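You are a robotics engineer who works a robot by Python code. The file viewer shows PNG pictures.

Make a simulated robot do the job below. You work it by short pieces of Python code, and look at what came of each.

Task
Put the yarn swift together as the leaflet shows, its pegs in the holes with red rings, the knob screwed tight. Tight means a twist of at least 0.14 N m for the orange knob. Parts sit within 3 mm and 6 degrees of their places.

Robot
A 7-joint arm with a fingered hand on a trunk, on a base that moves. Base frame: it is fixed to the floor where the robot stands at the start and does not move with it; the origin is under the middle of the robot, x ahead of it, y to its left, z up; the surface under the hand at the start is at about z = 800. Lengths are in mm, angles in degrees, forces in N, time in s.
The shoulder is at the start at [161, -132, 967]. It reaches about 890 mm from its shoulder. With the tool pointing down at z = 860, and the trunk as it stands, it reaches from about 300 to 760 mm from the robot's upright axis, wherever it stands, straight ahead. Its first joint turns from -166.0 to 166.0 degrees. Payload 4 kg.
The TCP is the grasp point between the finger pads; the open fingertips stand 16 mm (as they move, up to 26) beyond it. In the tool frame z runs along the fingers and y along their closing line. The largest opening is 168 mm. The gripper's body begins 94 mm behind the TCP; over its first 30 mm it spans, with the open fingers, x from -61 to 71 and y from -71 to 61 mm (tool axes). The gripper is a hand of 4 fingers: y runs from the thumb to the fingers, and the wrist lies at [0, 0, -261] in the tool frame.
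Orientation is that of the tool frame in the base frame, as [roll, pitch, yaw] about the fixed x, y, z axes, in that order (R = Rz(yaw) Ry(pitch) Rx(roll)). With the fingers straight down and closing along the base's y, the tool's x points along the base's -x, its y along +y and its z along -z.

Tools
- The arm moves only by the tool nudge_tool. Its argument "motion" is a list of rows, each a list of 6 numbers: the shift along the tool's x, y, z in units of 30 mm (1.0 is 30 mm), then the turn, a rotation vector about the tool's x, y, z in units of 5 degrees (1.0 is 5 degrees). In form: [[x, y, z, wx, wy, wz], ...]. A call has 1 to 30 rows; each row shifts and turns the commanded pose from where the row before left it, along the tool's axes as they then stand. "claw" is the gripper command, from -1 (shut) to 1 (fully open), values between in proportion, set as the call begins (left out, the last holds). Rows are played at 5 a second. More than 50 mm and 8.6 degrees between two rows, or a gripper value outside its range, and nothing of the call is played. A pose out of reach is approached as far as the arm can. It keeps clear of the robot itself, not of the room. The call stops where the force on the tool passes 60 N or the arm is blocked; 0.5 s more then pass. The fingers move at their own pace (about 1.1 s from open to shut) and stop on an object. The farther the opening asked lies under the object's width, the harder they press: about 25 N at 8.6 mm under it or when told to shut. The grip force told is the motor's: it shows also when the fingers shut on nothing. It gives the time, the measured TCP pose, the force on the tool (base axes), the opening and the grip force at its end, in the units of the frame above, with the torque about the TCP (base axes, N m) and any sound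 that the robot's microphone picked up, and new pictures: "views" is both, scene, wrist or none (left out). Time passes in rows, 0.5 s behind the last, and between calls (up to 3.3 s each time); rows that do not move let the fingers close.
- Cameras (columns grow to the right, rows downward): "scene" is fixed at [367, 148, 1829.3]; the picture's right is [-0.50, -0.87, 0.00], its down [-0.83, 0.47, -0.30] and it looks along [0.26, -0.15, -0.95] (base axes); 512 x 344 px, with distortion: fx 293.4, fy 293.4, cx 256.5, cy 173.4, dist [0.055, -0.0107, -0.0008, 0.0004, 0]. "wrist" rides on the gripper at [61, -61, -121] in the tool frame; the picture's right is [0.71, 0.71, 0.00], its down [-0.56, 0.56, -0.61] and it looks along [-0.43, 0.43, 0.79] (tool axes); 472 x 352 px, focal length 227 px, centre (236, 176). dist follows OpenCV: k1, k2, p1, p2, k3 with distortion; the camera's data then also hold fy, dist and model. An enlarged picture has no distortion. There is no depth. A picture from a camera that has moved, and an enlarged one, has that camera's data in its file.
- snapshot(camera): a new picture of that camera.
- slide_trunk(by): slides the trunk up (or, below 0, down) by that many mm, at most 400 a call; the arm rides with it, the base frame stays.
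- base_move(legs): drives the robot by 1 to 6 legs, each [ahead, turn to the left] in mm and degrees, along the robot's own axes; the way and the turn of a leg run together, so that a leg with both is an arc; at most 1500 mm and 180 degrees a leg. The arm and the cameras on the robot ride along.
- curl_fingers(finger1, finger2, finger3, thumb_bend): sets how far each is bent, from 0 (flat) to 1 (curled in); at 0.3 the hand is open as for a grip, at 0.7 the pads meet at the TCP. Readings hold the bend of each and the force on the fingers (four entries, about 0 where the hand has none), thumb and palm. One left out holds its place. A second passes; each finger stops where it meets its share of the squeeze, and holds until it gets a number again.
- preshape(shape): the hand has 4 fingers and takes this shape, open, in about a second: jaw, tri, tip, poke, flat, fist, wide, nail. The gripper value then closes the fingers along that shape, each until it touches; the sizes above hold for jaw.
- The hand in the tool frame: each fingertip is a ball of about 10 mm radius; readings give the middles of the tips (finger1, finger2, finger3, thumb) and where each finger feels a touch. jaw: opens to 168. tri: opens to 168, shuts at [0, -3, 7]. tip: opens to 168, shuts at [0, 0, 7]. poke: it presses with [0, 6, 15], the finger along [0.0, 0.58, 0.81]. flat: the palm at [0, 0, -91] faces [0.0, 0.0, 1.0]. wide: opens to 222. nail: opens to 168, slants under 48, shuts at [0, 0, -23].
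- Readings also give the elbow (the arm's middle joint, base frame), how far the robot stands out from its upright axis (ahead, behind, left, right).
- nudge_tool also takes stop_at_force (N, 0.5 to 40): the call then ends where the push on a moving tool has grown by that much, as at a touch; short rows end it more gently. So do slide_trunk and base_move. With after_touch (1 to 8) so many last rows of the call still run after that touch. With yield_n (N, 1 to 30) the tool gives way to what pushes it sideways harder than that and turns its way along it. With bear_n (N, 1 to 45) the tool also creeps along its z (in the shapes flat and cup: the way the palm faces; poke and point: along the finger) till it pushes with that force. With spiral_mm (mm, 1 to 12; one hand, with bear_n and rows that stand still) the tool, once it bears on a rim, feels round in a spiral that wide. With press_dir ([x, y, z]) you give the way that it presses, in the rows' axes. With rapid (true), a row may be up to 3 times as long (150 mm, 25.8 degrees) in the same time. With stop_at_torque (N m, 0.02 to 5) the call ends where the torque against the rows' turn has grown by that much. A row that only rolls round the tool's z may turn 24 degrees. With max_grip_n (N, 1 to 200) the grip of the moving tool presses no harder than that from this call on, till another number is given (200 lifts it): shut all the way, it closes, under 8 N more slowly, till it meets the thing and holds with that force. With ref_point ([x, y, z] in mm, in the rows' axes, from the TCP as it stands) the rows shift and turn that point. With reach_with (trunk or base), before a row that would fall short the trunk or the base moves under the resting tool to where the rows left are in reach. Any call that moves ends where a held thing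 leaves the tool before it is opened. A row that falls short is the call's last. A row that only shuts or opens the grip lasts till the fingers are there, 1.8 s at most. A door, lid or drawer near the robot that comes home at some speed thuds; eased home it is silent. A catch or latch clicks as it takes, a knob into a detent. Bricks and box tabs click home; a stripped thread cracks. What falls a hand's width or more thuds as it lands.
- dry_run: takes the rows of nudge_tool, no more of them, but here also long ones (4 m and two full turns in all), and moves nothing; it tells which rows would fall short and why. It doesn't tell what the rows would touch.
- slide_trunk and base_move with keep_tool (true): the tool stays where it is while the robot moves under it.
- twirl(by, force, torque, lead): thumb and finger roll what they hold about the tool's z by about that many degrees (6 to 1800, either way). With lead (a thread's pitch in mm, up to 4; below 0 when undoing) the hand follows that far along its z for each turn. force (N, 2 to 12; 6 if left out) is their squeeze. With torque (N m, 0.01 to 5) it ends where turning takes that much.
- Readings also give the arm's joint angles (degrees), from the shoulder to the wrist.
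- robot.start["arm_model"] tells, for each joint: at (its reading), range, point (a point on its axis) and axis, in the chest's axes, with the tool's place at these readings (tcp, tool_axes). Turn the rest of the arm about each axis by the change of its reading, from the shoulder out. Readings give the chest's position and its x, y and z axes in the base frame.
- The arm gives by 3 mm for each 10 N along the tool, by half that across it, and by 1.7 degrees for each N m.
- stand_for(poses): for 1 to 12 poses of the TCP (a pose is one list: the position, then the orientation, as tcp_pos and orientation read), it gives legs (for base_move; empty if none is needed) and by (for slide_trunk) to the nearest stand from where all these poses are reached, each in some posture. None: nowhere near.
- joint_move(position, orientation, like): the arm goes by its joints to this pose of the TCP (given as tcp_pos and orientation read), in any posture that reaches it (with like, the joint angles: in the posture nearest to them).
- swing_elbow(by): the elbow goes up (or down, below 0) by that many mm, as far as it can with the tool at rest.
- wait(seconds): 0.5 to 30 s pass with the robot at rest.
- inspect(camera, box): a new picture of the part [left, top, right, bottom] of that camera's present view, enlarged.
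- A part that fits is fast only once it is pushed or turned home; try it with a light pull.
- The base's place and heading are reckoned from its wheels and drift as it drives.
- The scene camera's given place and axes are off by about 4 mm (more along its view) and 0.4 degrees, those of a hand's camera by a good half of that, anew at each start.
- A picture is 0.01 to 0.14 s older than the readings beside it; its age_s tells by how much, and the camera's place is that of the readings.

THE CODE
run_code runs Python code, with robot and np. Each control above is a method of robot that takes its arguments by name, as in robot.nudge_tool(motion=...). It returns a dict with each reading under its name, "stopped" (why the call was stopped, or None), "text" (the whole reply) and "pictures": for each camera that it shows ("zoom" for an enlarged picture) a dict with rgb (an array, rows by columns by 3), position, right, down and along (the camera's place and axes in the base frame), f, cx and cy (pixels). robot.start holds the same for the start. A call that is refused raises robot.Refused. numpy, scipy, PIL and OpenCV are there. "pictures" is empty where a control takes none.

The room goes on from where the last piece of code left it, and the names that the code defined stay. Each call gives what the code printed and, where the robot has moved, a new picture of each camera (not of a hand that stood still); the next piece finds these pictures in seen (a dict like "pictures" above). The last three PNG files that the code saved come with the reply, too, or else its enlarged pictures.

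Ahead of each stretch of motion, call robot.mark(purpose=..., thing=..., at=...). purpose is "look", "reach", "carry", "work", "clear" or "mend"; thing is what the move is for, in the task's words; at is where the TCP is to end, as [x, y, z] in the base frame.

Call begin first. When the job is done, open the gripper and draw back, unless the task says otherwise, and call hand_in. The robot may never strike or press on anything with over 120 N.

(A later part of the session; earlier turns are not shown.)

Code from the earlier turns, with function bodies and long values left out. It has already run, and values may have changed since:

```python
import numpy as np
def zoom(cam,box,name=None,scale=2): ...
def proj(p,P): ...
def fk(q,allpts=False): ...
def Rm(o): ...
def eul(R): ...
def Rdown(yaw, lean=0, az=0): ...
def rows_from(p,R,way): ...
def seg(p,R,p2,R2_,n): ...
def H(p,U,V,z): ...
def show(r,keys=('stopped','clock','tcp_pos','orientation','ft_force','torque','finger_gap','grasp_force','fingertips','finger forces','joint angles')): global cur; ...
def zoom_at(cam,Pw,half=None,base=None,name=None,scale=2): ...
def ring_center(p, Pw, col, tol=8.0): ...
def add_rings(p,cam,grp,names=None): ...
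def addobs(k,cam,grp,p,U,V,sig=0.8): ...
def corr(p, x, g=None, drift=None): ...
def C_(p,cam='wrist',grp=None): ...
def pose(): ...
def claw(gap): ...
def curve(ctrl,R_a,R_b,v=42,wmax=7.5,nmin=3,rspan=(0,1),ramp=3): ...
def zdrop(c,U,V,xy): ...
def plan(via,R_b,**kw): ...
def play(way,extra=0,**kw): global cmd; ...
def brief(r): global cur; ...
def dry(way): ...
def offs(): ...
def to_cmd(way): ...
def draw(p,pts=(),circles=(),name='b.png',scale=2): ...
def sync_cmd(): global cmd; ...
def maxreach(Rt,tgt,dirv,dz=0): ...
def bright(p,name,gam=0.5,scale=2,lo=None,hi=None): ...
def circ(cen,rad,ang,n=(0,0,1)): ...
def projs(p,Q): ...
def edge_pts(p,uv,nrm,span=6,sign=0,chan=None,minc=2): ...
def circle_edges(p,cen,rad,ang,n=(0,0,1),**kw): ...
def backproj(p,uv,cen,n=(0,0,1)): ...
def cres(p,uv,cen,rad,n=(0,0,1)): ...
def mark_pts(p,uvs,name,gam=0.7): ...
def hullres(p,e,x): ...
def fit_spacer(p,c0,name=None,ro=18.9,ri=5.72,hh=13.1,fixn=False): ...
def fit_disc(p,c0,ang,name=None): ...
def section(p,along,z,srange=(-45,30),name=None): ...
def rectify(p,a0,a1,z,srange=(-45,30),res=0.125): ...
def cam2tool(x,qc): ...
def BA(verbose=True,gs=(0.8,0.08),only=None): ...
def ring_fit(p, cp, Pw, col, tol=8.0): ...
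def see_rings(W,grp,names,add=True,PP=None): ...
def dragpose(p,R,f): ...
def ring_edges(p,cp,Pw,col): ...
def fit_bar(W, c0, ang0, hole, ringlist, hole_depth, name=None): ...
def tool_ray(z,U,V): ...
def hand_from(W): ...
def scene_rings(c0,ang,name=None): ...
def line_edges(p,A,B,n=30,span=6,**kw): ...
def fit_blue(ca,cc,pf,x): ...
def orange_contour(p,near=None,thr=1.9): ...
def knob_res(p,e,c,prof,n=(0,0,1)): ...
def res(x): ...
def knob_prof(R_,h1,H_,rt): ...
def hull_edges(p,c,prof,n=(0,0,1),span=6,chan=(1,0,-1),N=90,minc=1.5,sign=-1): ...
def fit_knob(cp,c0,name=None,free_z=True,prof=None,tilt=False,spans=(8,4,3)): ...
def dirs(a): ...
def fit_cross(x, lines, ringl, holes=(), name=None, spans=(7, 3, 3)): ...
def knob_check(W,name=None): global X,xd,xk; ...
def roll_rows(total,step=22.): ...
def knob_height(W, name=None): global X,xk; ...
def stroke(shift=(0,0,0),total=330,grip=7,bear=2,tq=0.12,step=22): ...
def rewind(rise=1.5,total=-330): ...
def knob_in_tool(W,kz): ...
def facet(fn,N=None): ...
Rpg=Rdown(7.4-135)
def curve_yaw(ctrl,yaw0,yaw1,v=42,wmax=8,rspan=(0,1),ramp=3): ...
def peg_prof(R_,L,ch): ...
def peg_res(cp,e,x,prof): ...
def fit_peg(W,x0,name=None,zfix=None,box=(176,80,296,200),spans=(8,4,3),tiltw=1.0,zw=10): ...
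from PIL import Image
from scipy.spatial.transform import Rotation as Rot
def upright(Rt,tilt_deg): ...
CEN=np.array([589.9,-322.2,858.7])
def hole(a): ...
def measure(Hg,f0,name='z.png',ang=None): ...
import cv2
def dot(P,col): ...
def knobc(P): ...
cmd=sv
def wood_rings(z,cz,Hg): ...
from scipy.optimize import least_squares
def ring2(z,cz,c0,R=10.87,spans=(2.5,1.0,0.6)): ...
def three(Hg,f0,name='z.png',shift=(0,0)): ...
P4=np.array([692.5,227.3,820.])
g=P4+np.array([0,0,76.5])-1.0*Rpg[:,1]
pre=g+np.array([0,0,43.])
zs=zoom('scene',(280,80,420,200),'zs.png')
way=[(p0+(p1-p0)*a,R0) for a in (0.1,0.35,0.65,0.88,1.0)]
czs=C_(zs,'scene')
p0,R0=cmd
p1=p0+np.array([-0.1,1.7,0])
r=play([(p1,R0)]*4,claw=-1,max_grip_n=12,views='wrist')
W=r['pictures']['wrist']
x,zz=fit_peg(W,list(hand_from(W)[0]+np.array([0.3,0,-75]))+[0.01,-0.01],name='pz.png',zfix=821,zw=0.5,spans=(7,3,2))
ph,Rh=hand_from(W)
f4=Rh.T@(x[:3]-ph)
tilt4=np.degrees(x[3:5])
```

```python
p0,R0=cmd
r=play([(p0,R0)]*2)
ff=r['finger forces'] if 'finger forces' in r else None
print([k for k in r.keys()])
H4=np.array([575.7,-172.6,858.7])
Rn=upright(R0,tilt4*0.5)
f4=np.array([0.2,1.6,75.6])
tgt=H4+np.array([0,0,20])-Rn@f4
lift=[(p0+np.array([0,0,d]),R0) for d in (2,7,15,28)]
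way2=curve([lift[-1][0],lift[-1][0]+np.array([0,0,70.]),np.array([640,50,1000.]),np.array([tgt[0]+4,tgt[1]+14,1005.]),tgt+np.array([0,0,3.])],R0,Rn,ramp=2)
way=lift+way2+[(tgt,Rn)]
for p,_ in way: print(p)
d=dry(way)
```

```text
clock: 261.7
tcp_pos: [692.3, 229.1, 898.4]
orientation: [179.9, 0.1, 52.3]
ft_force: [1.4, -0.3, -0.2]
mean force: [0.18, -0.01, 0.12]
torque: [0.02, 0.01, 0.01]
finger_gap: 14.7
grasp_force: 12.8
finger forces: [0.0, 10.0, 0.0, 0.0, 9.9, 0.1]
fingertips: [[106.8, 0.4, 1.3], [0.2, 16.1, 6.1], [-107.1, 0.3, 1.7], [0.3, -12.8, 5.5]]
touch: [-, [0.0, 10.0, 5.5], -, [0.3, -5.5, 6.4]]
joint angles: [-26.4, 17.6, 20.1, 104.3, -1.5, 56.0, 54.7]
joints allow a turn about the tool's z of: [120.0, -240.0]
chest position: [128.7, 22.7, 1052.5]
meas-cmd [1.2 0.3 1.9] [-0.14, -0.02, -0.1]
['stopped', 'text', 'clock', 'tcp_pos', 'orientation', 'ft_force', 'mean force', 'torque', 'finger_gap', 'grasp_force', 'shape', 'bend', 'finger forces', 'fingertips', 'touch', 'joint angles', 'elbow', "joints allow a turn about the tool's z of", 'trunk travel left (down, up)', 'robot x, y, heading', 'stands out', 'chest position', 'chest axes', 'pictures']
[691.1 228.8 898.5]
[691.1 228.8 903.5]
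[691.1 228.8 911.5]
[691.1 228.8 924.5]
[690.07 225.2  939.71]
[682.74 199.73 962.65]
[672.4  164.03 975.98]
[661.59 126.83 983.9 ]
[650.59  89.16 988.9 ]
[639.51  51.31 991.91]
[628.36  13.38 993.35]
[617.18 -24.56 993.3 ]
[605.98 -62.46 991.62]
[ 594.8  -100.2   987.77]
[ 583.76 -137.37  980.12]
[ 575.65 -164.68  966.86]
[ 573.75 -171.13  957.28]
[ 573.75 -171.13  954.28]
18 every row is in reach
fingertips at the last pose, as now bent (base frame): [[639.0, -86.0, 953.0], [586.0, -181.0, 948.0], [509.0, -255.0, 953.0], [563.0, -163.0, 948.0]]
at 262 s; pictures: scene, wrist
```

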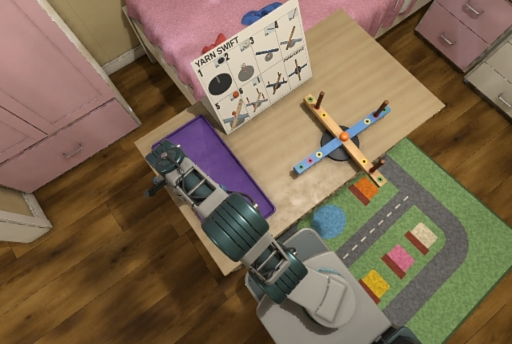

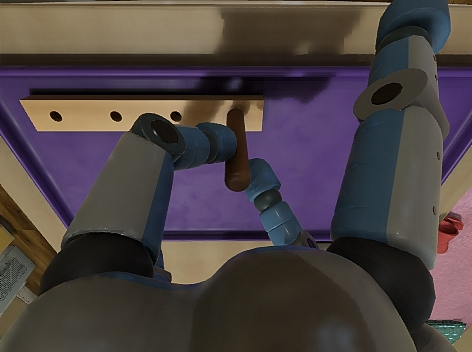

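```python
robot.mark(purpose='carry',thing='fourth peg',at=[574,-171,932])
r=play(way,views='wrist'); W=r['pictures']['wrist']
Image.fromarray(W['rgb']).resize((944,704),Image.LANCZOS).save('w.png')
ph,Rh=hand_from(W)
x,zz=fit_peg(W,list(ph+Rh@f4)+[0,0],zfix=(ph+Rh@f4)[2],zw=30,name='pz.png',spans=(6,3,2))
f4=Rh.T@(x[:3]-ph); print(f4)
def blue_meas(Hg,f0,name='z.png'):
    z=zoom('wrist',(196,45,276,125),name); cz=C_(z); ph,Rh=hand_from(z)
    u=(Hg-CEN)/np.linalg.norm(Hg-CEN)
    oR=ring2(z,cz,Hg); oG=ring2(z,cz,Hg+40*u); print(oR,oG)
    s=np.linalg.norm(oR[0]-oG[0]); c2=cz['position']+(oR[0]-cz['position'])*10.87/oR[1]
    foot=ph+Rh@f0
    print('hand',ph,'foot',foot,'spacing',round(s,2)); print('red-foot',oR[0]-foot,'by size',c2-foot)
    return oR[0]-foot,c2-foot
e1,e2=blue_meas(H4,f4)
```

```text
clock: 265.7
tcp_pos: [573.1, -170.3, 953.9]
orientation: [179.2, 0.1, 52.4]
ft_force: [0.3, 0.3, -0.6]
torque: [0.01, 0.03, 0.01]
finger_gap: 14.6
grasp_force: 12.1
finger forces: [0.0, 9.8, 0.0, 0.0, 9.8, 0.1]
fingertips: [[96.8, -0.5, 5.4], [0.2, 16.1, 6.1], [-98.0, 0.0, 4.5], [0.3, -12.8, 5.5]]
touch: [-, [0.1, 10.0, 5.9], -, [0.1, -5.9, 5.9]]
joint angles: [15.5, 30.2, -4.6, 124.1, -0.1, 60.6, -1.0]
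joints allow a turn about the tool's z of: [180.0, -190.0]
chest position: [128.8, 22.5, 1052.5]
meas-cmd [-0.65  0.83 -0.38] [-0.07, -0.15, 0.0]
peg foot [ 572.85 -171.66  877.35] tilt [ 0.78 -1.43] in tool [-0.38  0.07 75.58] res 0.08086977739821721 167
[-0.38  0.07 75.58]
(array([ 573.99, -172.3 ,  858.7 ]), np.float64(10.871900308870106), 65) (array([ 570.24, -132.53,  858.7 ]), np.float64(10.84622585231493), 90)
hand [ 572.28 -170.52  952.92] foot [ 572.85 -171.66  877.35] spacing 39.95
red-foot [  1.13  -0.64 -18.65] by size [  1.13  -0.63 -18.61]
at 266 s; pictures: scene, wrist, w.png, pz.png, z.png
```

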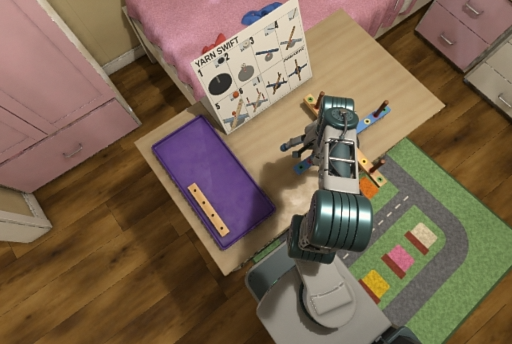

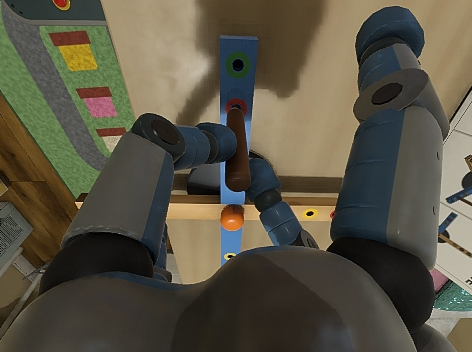

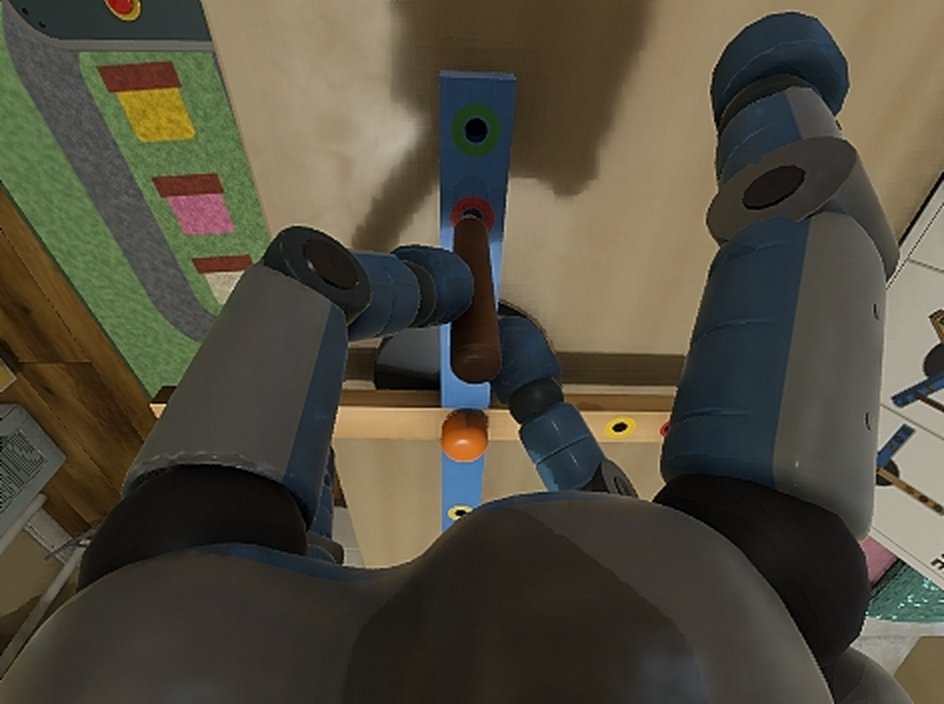

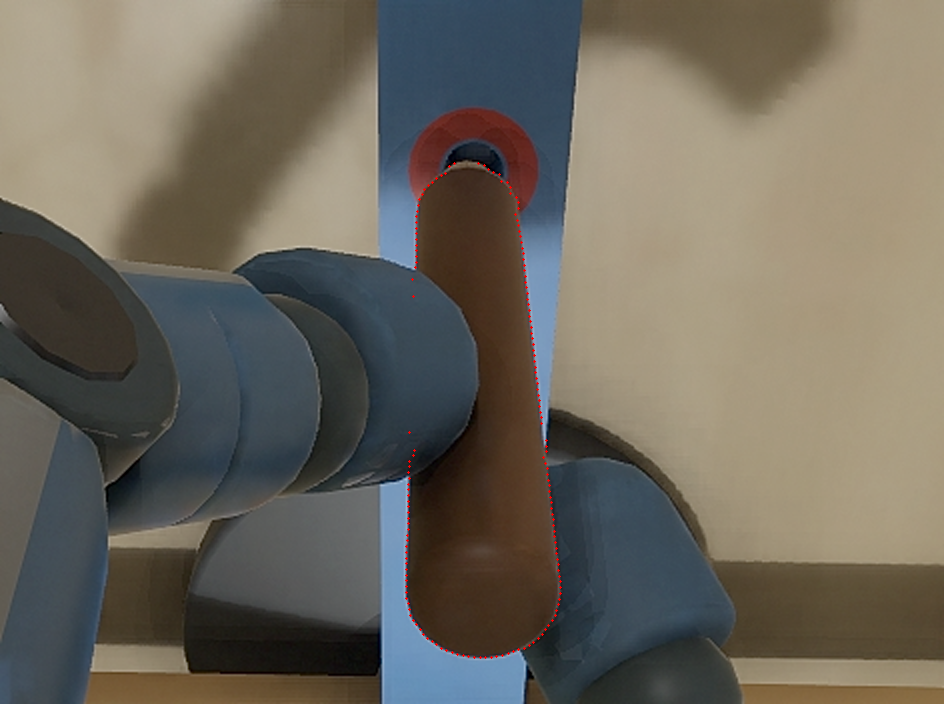

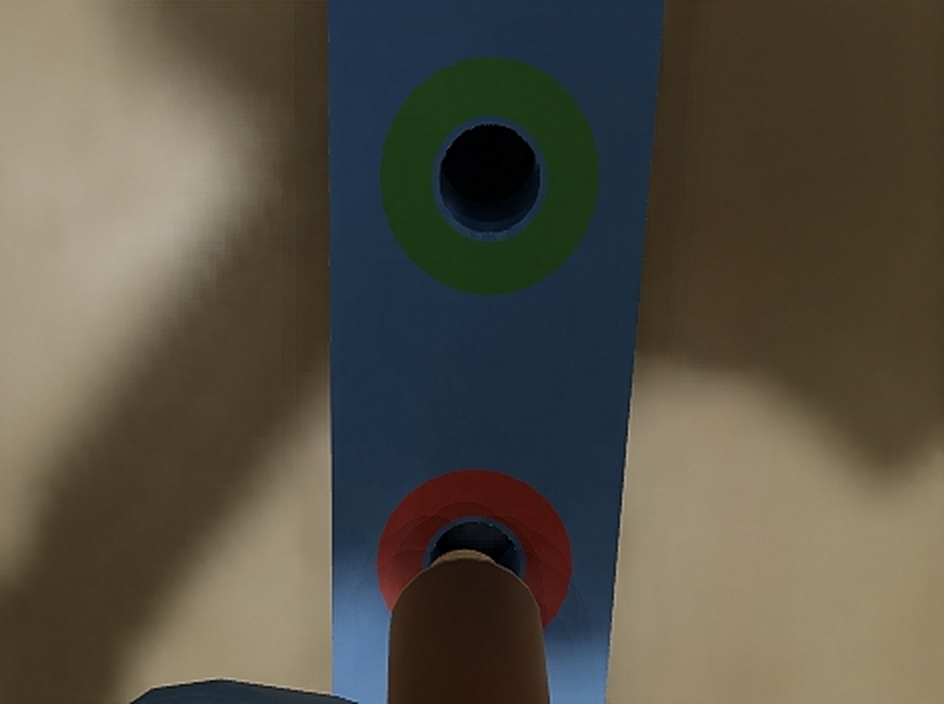

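```python
p0,R0=cmd
R1=upright(R0,(0.6,-0.9))
foot0=p0+R0@f4
p1=foot0+np.array([0.8,-0.5,-7.0])-R1@f4
way=seg(p0,R0,p1,R1,3)+[(p1,R1)]
r=play(way,views='wrist',stop_at_force=3); W=r['pictures']['wrist']
e1,e2=blue_meas(H4+np.array([-1.2,0.2,0]),f4)
z2=zoom('wrist',(216,92,256,122),'z2.png')
```

```text
clock: 266.8
tcp_pos: [572.4, -169.6, 948.5]
orientation: [178.2, 0.5, 52.4]
ft_force: [-0.6, -0.3, -0.7]
torque: [0.03, -0.01, 0.0]
finger_gap: 14.6
grasp_force: 11.8
finger forces: [0.0, 10.3, 0.0, 0.0, 10.3, 0.0]
fingertips: [[96.8, -0.5, 5.4], [0.2, 16.1, 6.1], [-98.0, 0.0, 4.5], [0.3, -12.8, 5.5]]
touch: [-, [-0.2, 11.0, 6.5], -, [-0.3, -5.4, 5.5]]
joint angles: [15.2, 30.3, -5.1, 125.9, 0.6, 58.4, -1.3]
joints allow a turn about the tool's z of: [180.0, -190.0]
chest position: [128.8, 22.5, 1052.5]
meas-cmd [-1.36  0.85  1.26] [-0.1, -0.1, 0.01]
(array([ 575.05, -172.  ,  858.7 ]), np.float64(10.931608305914654), 64) (array([ 571.19, -132.04,  858.7 ]), np.float64(10.908993462396154), 90)
hand [ 572.54 -169.69  948.03] foot [ 573.73 -171.95  872.49] spacing 40.15
red-foot [  1.32  -0.06 -13.79] by size [  1.23   0.45 -12.6 ]
at 267 s; pictures: scene, wrist, z.png, z2.png
```

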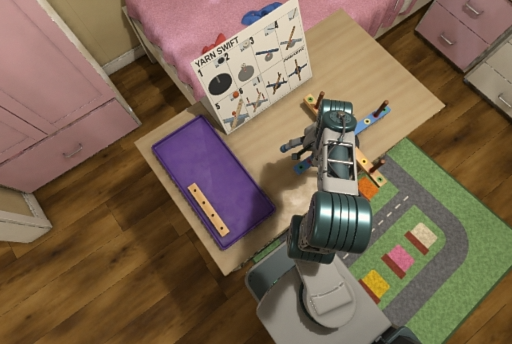

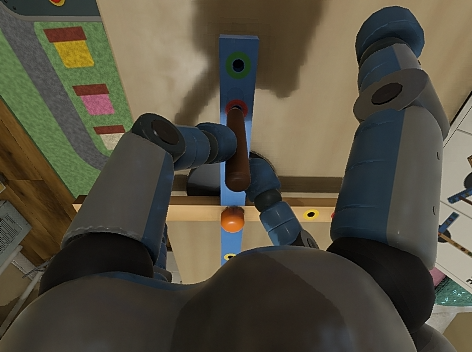

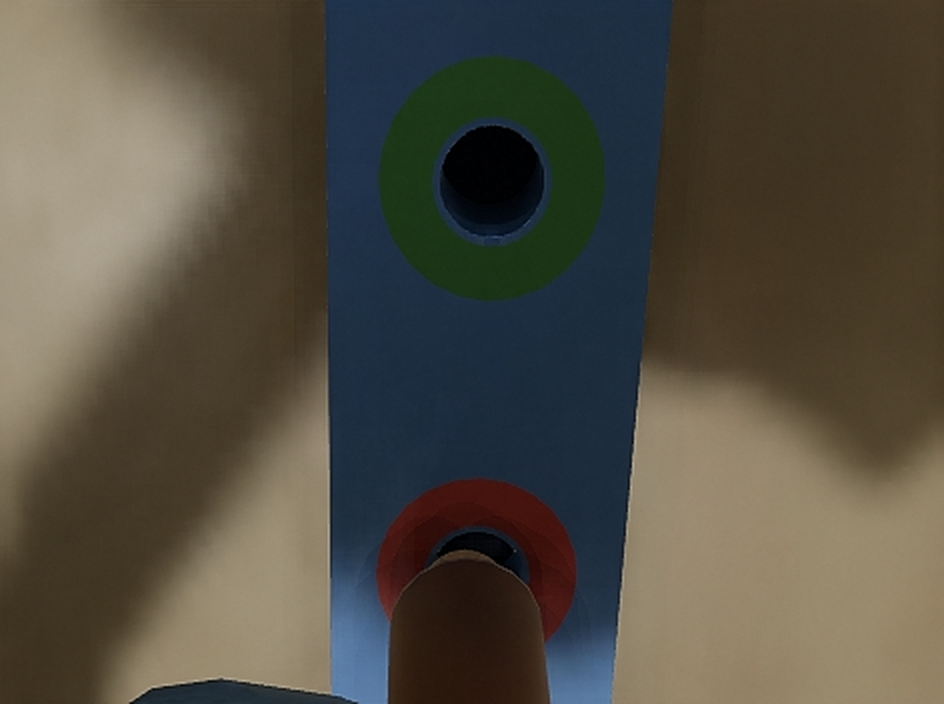

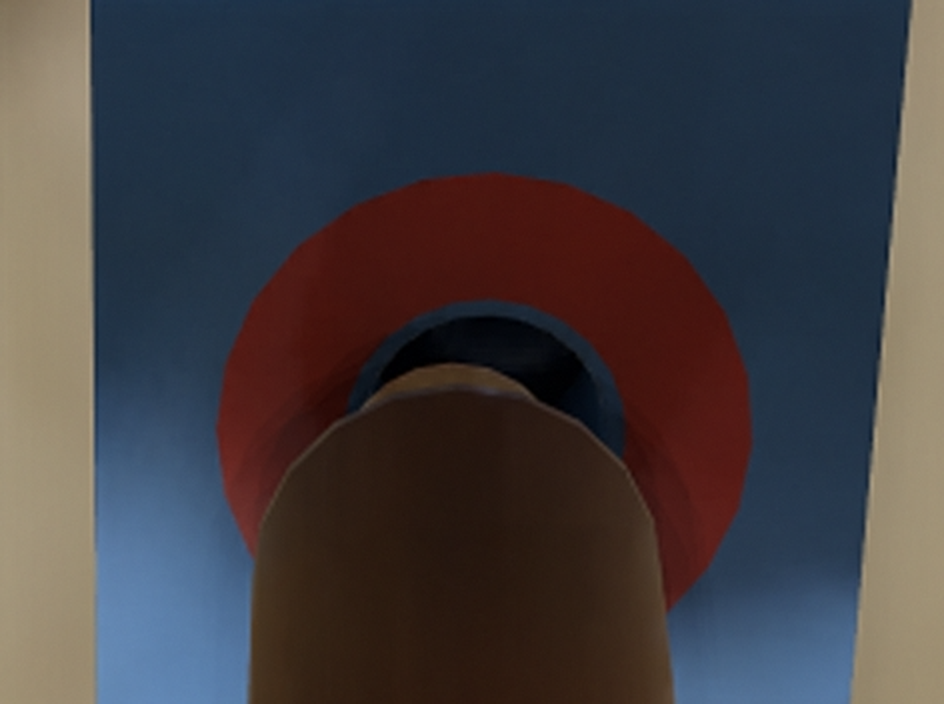

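```python
p0,R0=cmd
p1=p0+np.array([1.2,0.2,-1.8])
way=[(p0+(p1-p0)*np.array([a,a,b]),R0) for a,b in ((0.8,0.4),(1,0.8),(1,1))]
r=play(way,views='wrist',stop_at_force=3); W=r['pictures']['wrist']
e1,e2=blue_meas(H4+np.array([-1.2,0.2,0]),f4)
z2=zoom('wrist',(216,92,256,122),'z2.png')
```

```text
clock: 267.8
tcp_pos: [575.1, -170.3, 946.4]
orientation: [178.2, 0.5, 52.4]
ft_force: [-0.2, 0.2, -0.9]
torque: [-0.03, -0.01, -0.02]
finger_gap: 14.6
grasp_force: 11.9
finger forces: [0.0, 10.5, 0.0, 0.0, 10.5, 0.0]
fingertips: [[96.8, -0.5, 5.4], [0.2, 16.1, 6.1], [-98.0, 0.0, 4.5], [0.3, -12.8, 5.5]]
touch: [-, [-0.2, 10.3, 6.5], -, [0.5, -5.9, 6.7]]
joint angles: [15.1, 30.2, -4.6, 125.8, 0.6, 58.0, -1.1]
joints allow a turn about the tool's z of: [180.0, -190.0]
chest position: [128.8, 22.4, 1052.5]
meas-cmd [ 0.14 -0.05  0.96] [-0.1, -0.1, 0.01]
(array([ 574.28, -172.25,  858.7 ]), np.float64(10.924941209703066), 65) (array([ 570.41, -132.32,  858.7 ]), np.float64(10.894699119035216), 90)
hand [ 573.56 -170.24  945.84] foot [ 574.73 -172.59  870.3 ] spacing 40.12
red-foot [ -0.45   0.34 -11.6 ] by size [ -0.52   0.79 -10.56]
at 268 s; pictures: scene, wrist, z.png, z2.png
```

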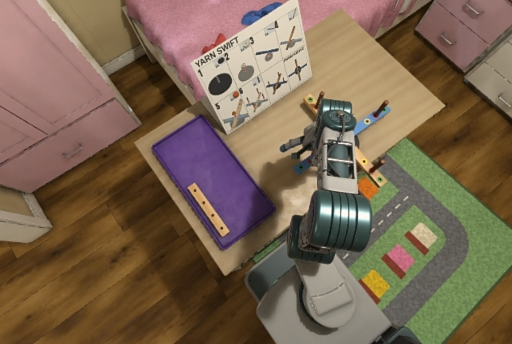

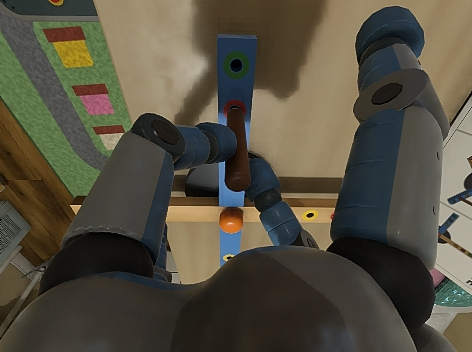

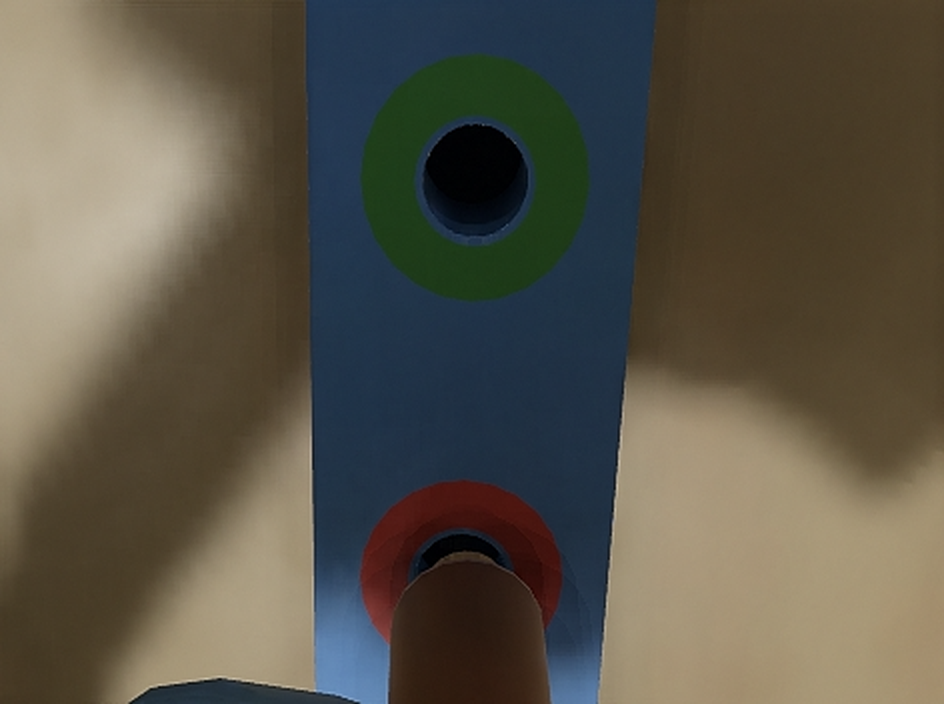

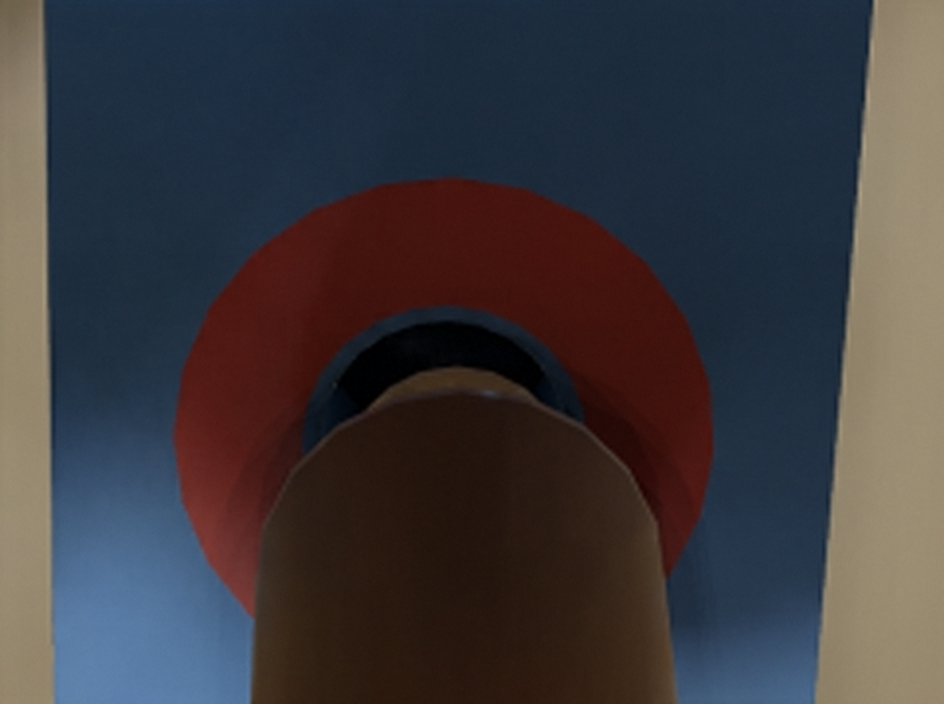

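```python
robot.mark(purpose='work',thing='fourth peg',at=[574.5,-169.7,927])
p0,R0=cmd
p1=p0+np.array([-0.2,0.6,0])
way=[(p1+np.array([0,0,-d]),R0) for d in (0.3,1.5,3.5,6,9,12,14.5,16.5,18,19.5,21,22.5)]
r=play(way,views='wrist',stop_at_force=4); W=r['pictures']['wrist']
print(r['stopped'])
z=zoom('wrist',(196,45,276,125),'z.png')
z2=zoom('wrist',(216,95,256,125),'z2.png')
```

```text
clock: 271.0
tcp_pos: [574.7, -169.4, 925.3]
orientation: [178.2, 0.6, 52.4]
ft_force: [-0.2, 1.0, 5.0]
torque: [0.06, 0.02, 0.02]
finger_gap: 14.4
grasp_force: 11.6
finger forces: [0.0, 10.7, 0.0, 0.1, 11.2, 0.1]
fingertips: [[96.8, -0.5, 5.4], [-0.7, 15.9, 5.0], [-98.0, 0.0, 4.5], [0.3, -12.8, 5.5]]
touch: [-, [0.6, 9.0, 5.0], -, [-0.6, -7.2, 6.4]]
joint angles: [15.0, 30.2, -2.6, 128.2, 0.5, 53.6, -0.9]
joints allow a turn about the tool's z of: [180.0, -190.0]
chest position: [128.5, 22.6, 1052.5]
stopped in row 12: the force on the tool changed by as much as was asked; the commanded pose now lies on the row's line, as far along as the tool got
meas-cmd [0. 0. 0.] [0.0, 0.0, 0.0]
stopped in row 12: the force on the tool changed by as much as was asked; the commanded pose now lies on the row's line, as far along as the tool got
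at 271 s; pictures: scene, wrist, z.png, z2.png
```

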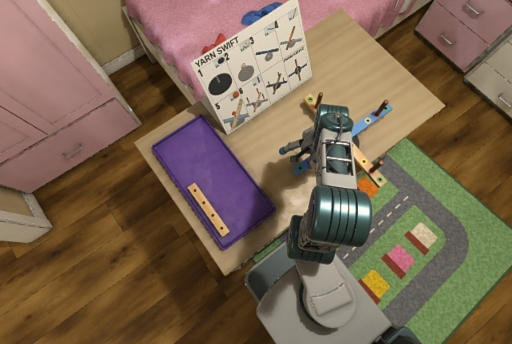

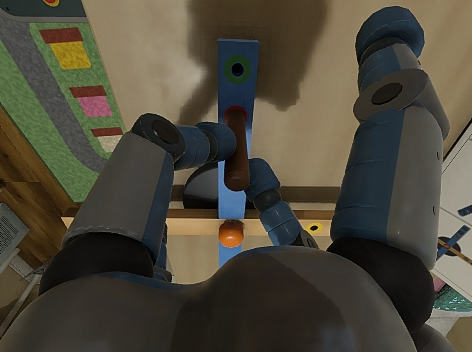

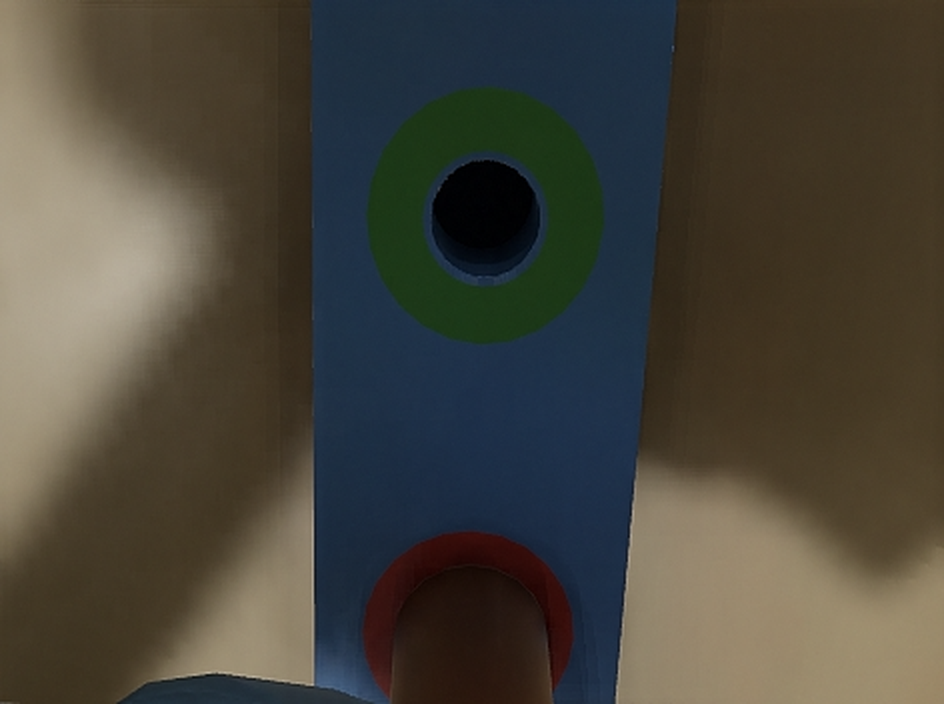

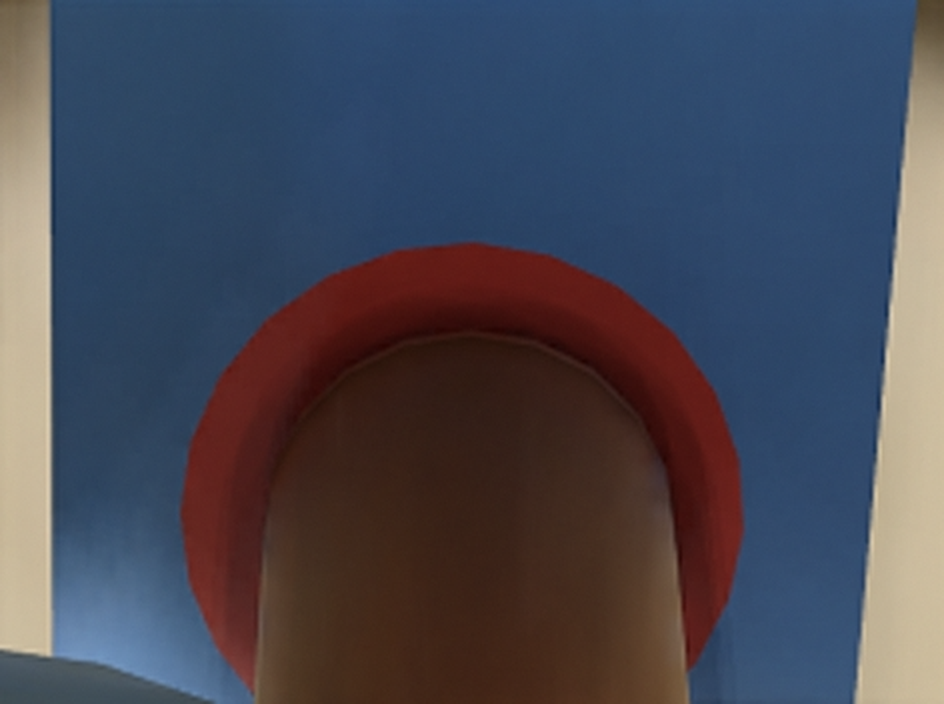

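```python
sync_cmd()
p0,R0=cmd
robot.mark(purpose='clear',thing='fourth peg',at=[574.5,-169.7,980])
r=play([(p0+np.array([0,0,d]),R0) for d in (2,5,7)])
p0,R0=cmd
way=[(p0+np.array([0,0,d]),R0) for d in (0,0.5,3,10,20,32,43,49)]
r=play(way,claw=claw(36),views='wrist'); W=r['pictures']['wrist']
z=zoom('wrist',(176,45,296,165),'z.png')
z2=zoom('wrist',(216,80,256,110),'z2.png')
```

```text
cmd [ 574.78 -169.38  923.22] [178.33   0.45  52.38] meas-cmd [-0.08 -0.02  2.08] [-0.2, -0.01, 0.02]
clock: 271.9
tcp_pos: [573.8, -168.2, 929.2]
orientation: [178.3, 0.5, 52.5]
ft_force: [0.0, 0.4, 0.1]
torque: [-0.01, -0.01, -0.01]
finger_gap: 14.3
grasp_force: 12.0
finger forces: [0.0, 10.1, 0.1, 0.0, 10.2, 0.0]
fingertips: [[96.8, -0.5, 5.4], [-0.7, 15.9, 5.0], [-98.0, 0.0, 4.5], [0.3, -13.7, 6.1]]
touch: [-, [0.3, 8.9, 4.7], -, [0.0, -7.4, 5.8]]
joint angles: [14.9, 30.2, -3.1, 127.8, 0.5, 54.6, -0.9]
joints allow a turn about the tool's z of: [180.0, -190.0]
chest position: [128.8, 22.5, 1052.5]
meas-cmd [-0.98  1.18 -1.02] [-0.06, 0.0, 0.12]
clock: 274.5
tcp_pos: [575.2, -169.2, 979.9]
orientation: [178.2, 0.4, 52.4]
ft_force: [0.9, 0.7, -0.3]
torque: [0.03, -0.03, 0.0]
finger_gap: 36.4
grasp_force: 0.1
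finger forces: [0.0, 0.0, 0.0, 0.0, 0.0, 0.0]
fingertips: [[124.8, -0.4, -12.8], [-0.9, 27.6, 7.8], [-124.0, 0.3, -12.0], [-1.0, -27.9, 6.8]]
joint angles: [15.2, 29.8, -7.2, 121.3, 0.7, 65.1, -1.1]
joints allow a turn about the tool's z of: [180.0, -190.0]
chest position: [128.7, 22.6, 1052.5]
meas-cmd [0.42 0.18 0.68] [-0.04, -0.14, 0.02]
at 275 s; pictures: scene, wrist, z.png, z2.png
```

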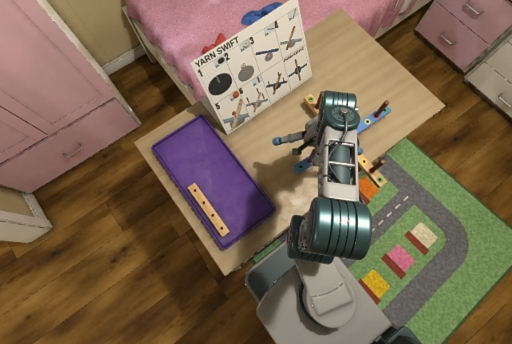

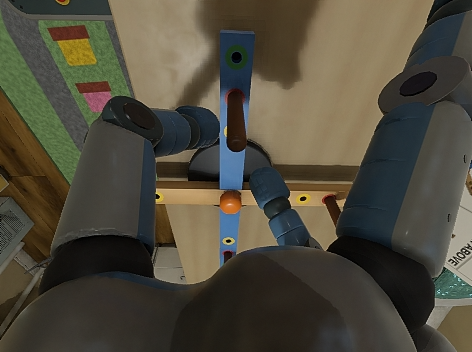

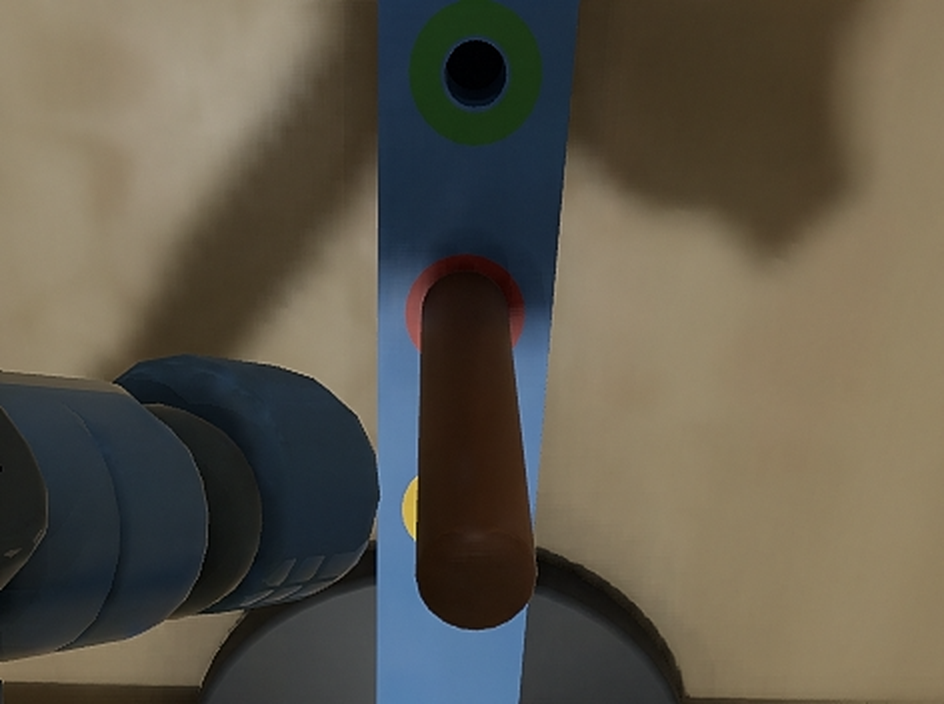

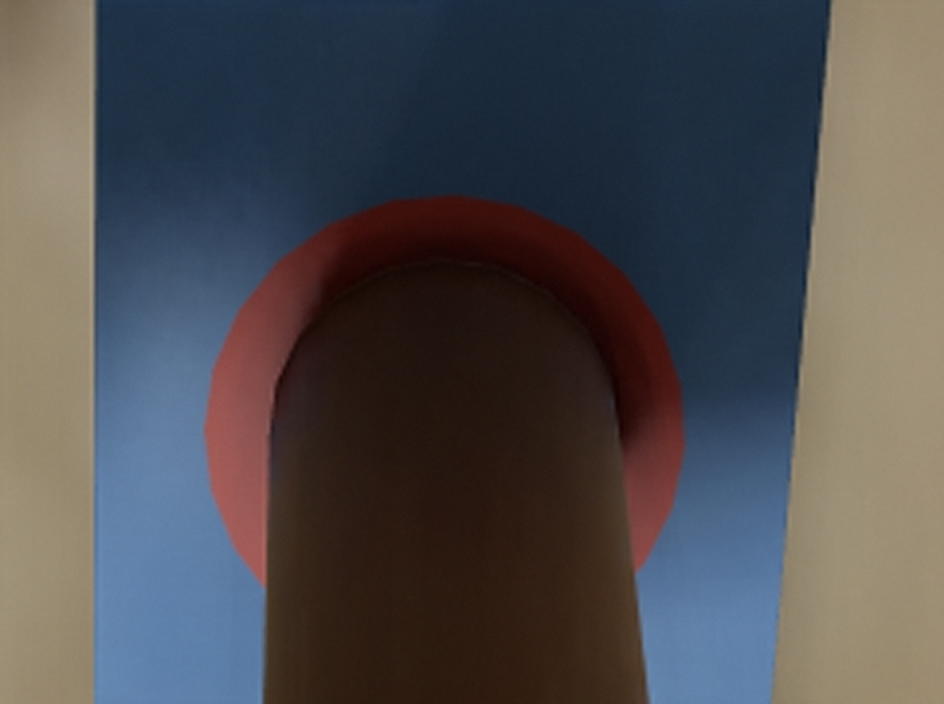

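```python
p0,R0=cmd
end=np.array([530,50,1050.])
robot.mark(purpose='clear',thing='yarn swift',at=[530,50,1050])
way=plan([p0+np.array([0,5,55.]),np.array([545,-20,1050.]),end],Rpg)
r=play(way,claw=1,views='both'); W=r['pictures']['wrist']
Image.fromarray(W['rgb']).resize((944,704),Image.LANCZOS).save('w.png')
zs=zoom('scene',(280,80,410,195),'zs.png')
zt=zoom('scene',(130,100,300,270),'zt.png')
```

```text
clock: 277.5
tcp_pos: [529.9, 50.7, 1050.7]
orientation: [179.7, 0.0, 52.3]
ft_force: [-0.3, 0.1, 0.7]
torque: [0.03, -0.03, 0.02]
finger_gap: 167.8
grasp_force: 0.1
finger forces: [0.0, 0.0, 0.0, 0.1, 0.0, 0.0]
fingertips: [[124.8, -0.4, -12.8], [0.3, 93.1, 6.7], [-124.0, 0.3, -12.0], [-0.2, -93.1, 6.7]]
joint angles: [-11.3, 31.0, -29.6, 125.0, -5.2, 85.1, 30.3]
joints allow a turn about the tool's z of: [150.0, -100.0]
chest position: [128.6, 22.7, 1052.5]
meas-cmd [-0.1  0.7  0.7] [-0.18, -0.24, -0.1]
at 277 s; pictures: scene, wrist, w.png, zs.png, zt.png
```

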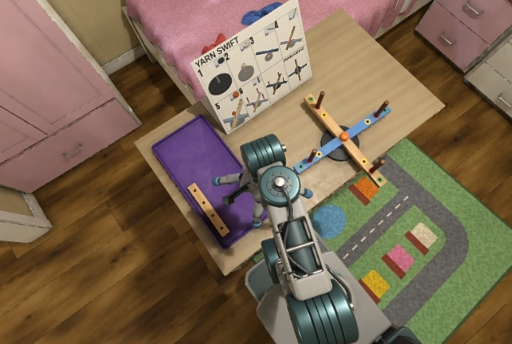

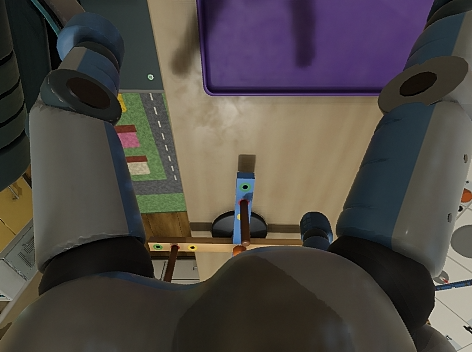

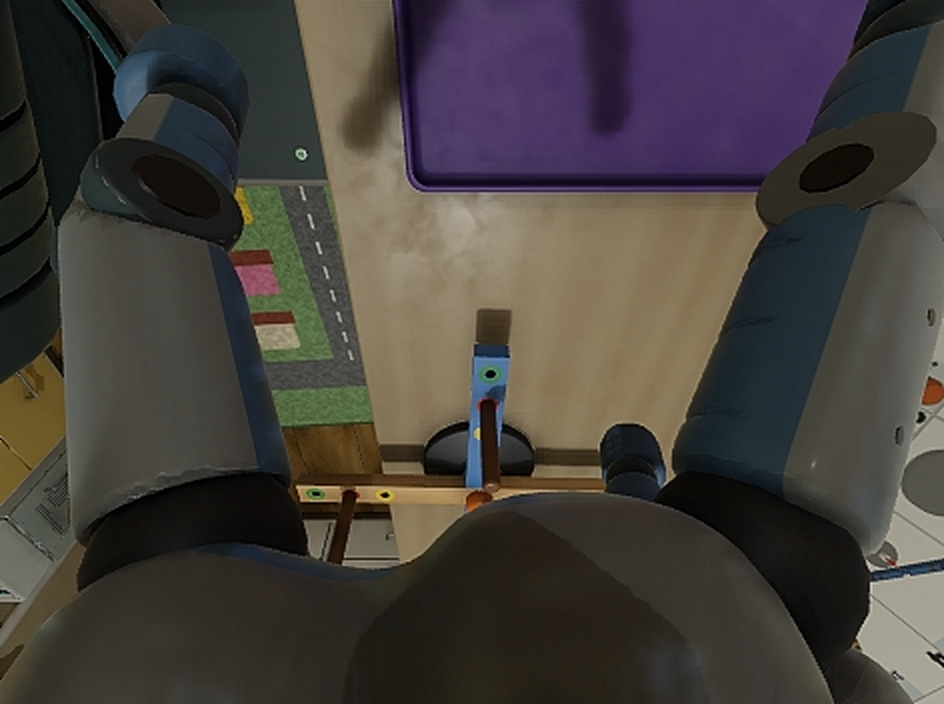

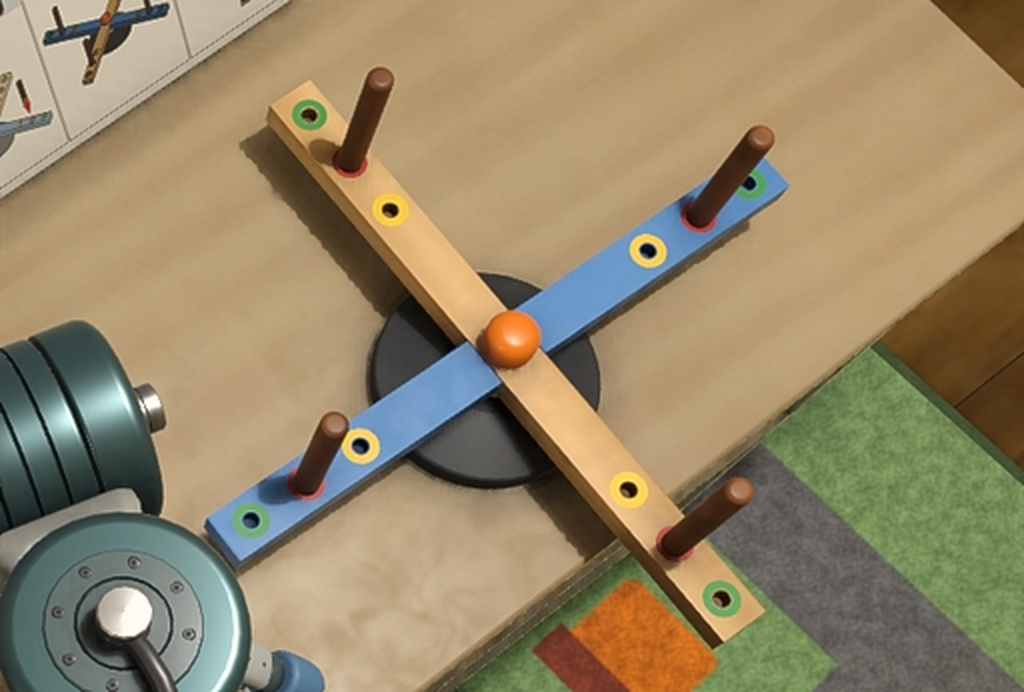

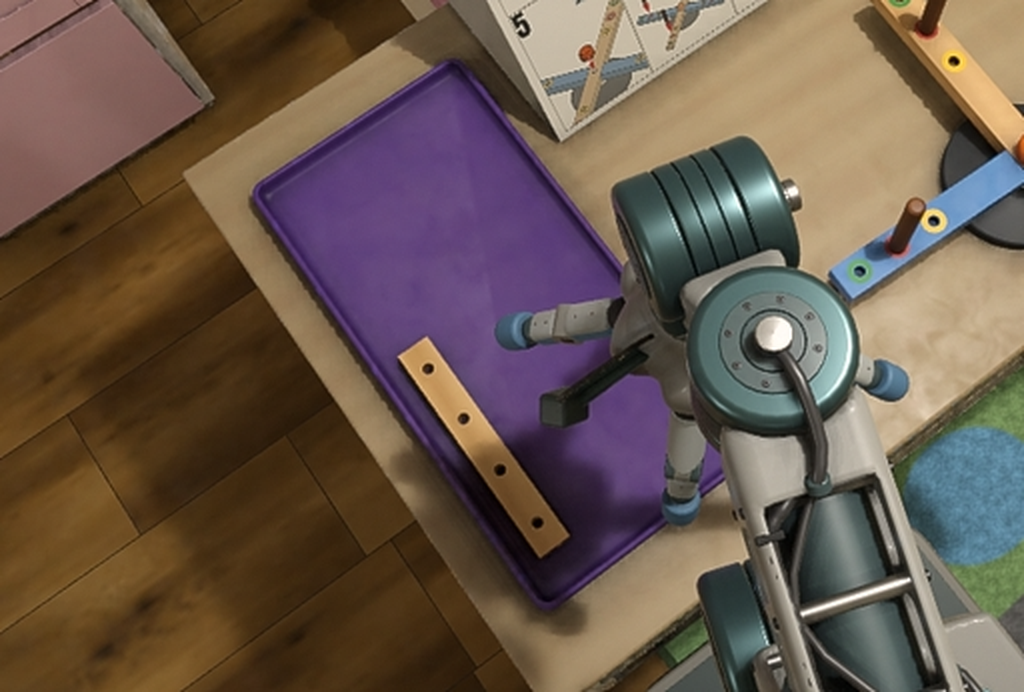

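```python
cs=C_(zs,'scene')
def uvec(a): return np.array([np.cos(np.radians(a)),np.sin(np.radians(a)),0])
obs=[]
for a,arm in ((5.7,0),(95.9,1),(185.7,0),(275.9,1)):
    for k in (110,190):
        try:
            c,rr,n=ring2(zs,cs,CEN+k*uvec(a),spans=(3,1.5,1.2))
            print(a,k,c,round(rr,2),n)
            if n>=20: obs.append((arm,k*(1 if a<180 else -1),np.array(proj(cs,c))))
        except Exception as e: print(a,k,'err',e)
def model(q,arm,k,h=0):
    Rm=Rot.from_rotvec([q[4],q[5],0]).as_matrix()
    return np.array([q[0],q[1],858.7])+Rm@(k*uvec(q[2+arm])+np.array([0,0,h]))
s=least_squares(lambda q:np.concatenate([np.array(proj(cs,model(q,a,k)))-u for a,k,u in obs]),[590,-322,5.7,95.9,0,0],loss='soft_l1',f_scale=0.3)
print('centre',s.x[:2],'headings',s.x[2:4],'tilt deg',np.degrees(s.x[4:]),'res px',np.abs(s.fun).max())
im=cv2.resize(zs['rgb'],None,fx=2,fy=2,interpolation=cv2.INTER_CUBIC).copy()
for arm in (0,1):
    for k in (150,-150):
        for h in (0,91):
            for a in range(0,360,20):
                dot(model(s.x,arm,k,h)+7.9*uvec(a),(0,255,255))
Image.fromarray(im).save('zs.png')
zw=zoom('wrist',(140,160,330,290),'zw.png')
zk=zoom('scene',(325,120,365,160),'zk.png')
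```

```text
5.7 110 [ 700.57 -312.24  858.7 ] 10.39 35
5.7 190 [ 780.48 -304.96  858.7 ] 10.11 41
95.9 110 [ 580.94 -212.11  858.7 ] 11.18 23
95.9 190 [ 573.99 -132.59  858.7 ] 10.49 39
185.7 110 [ 481.13 -331.58  858.7 ] 10.56 33
185.7 190 [ 401.36 -338.96  858.7 ] 10.25 31
275.9 110 [ 600.14 -431.33  858.7 ] 11.27 40
275.9 190 [ 607.18 -510.8   858.7 ] 10.53 21
centre [ 590.62 -321.84] headings [ 5.35 95.03] tilt deg [ 0.12 -0.47] res px 0.16692216776573332
at 277 s; pictures: zs.png, zw.png, zk.png
```

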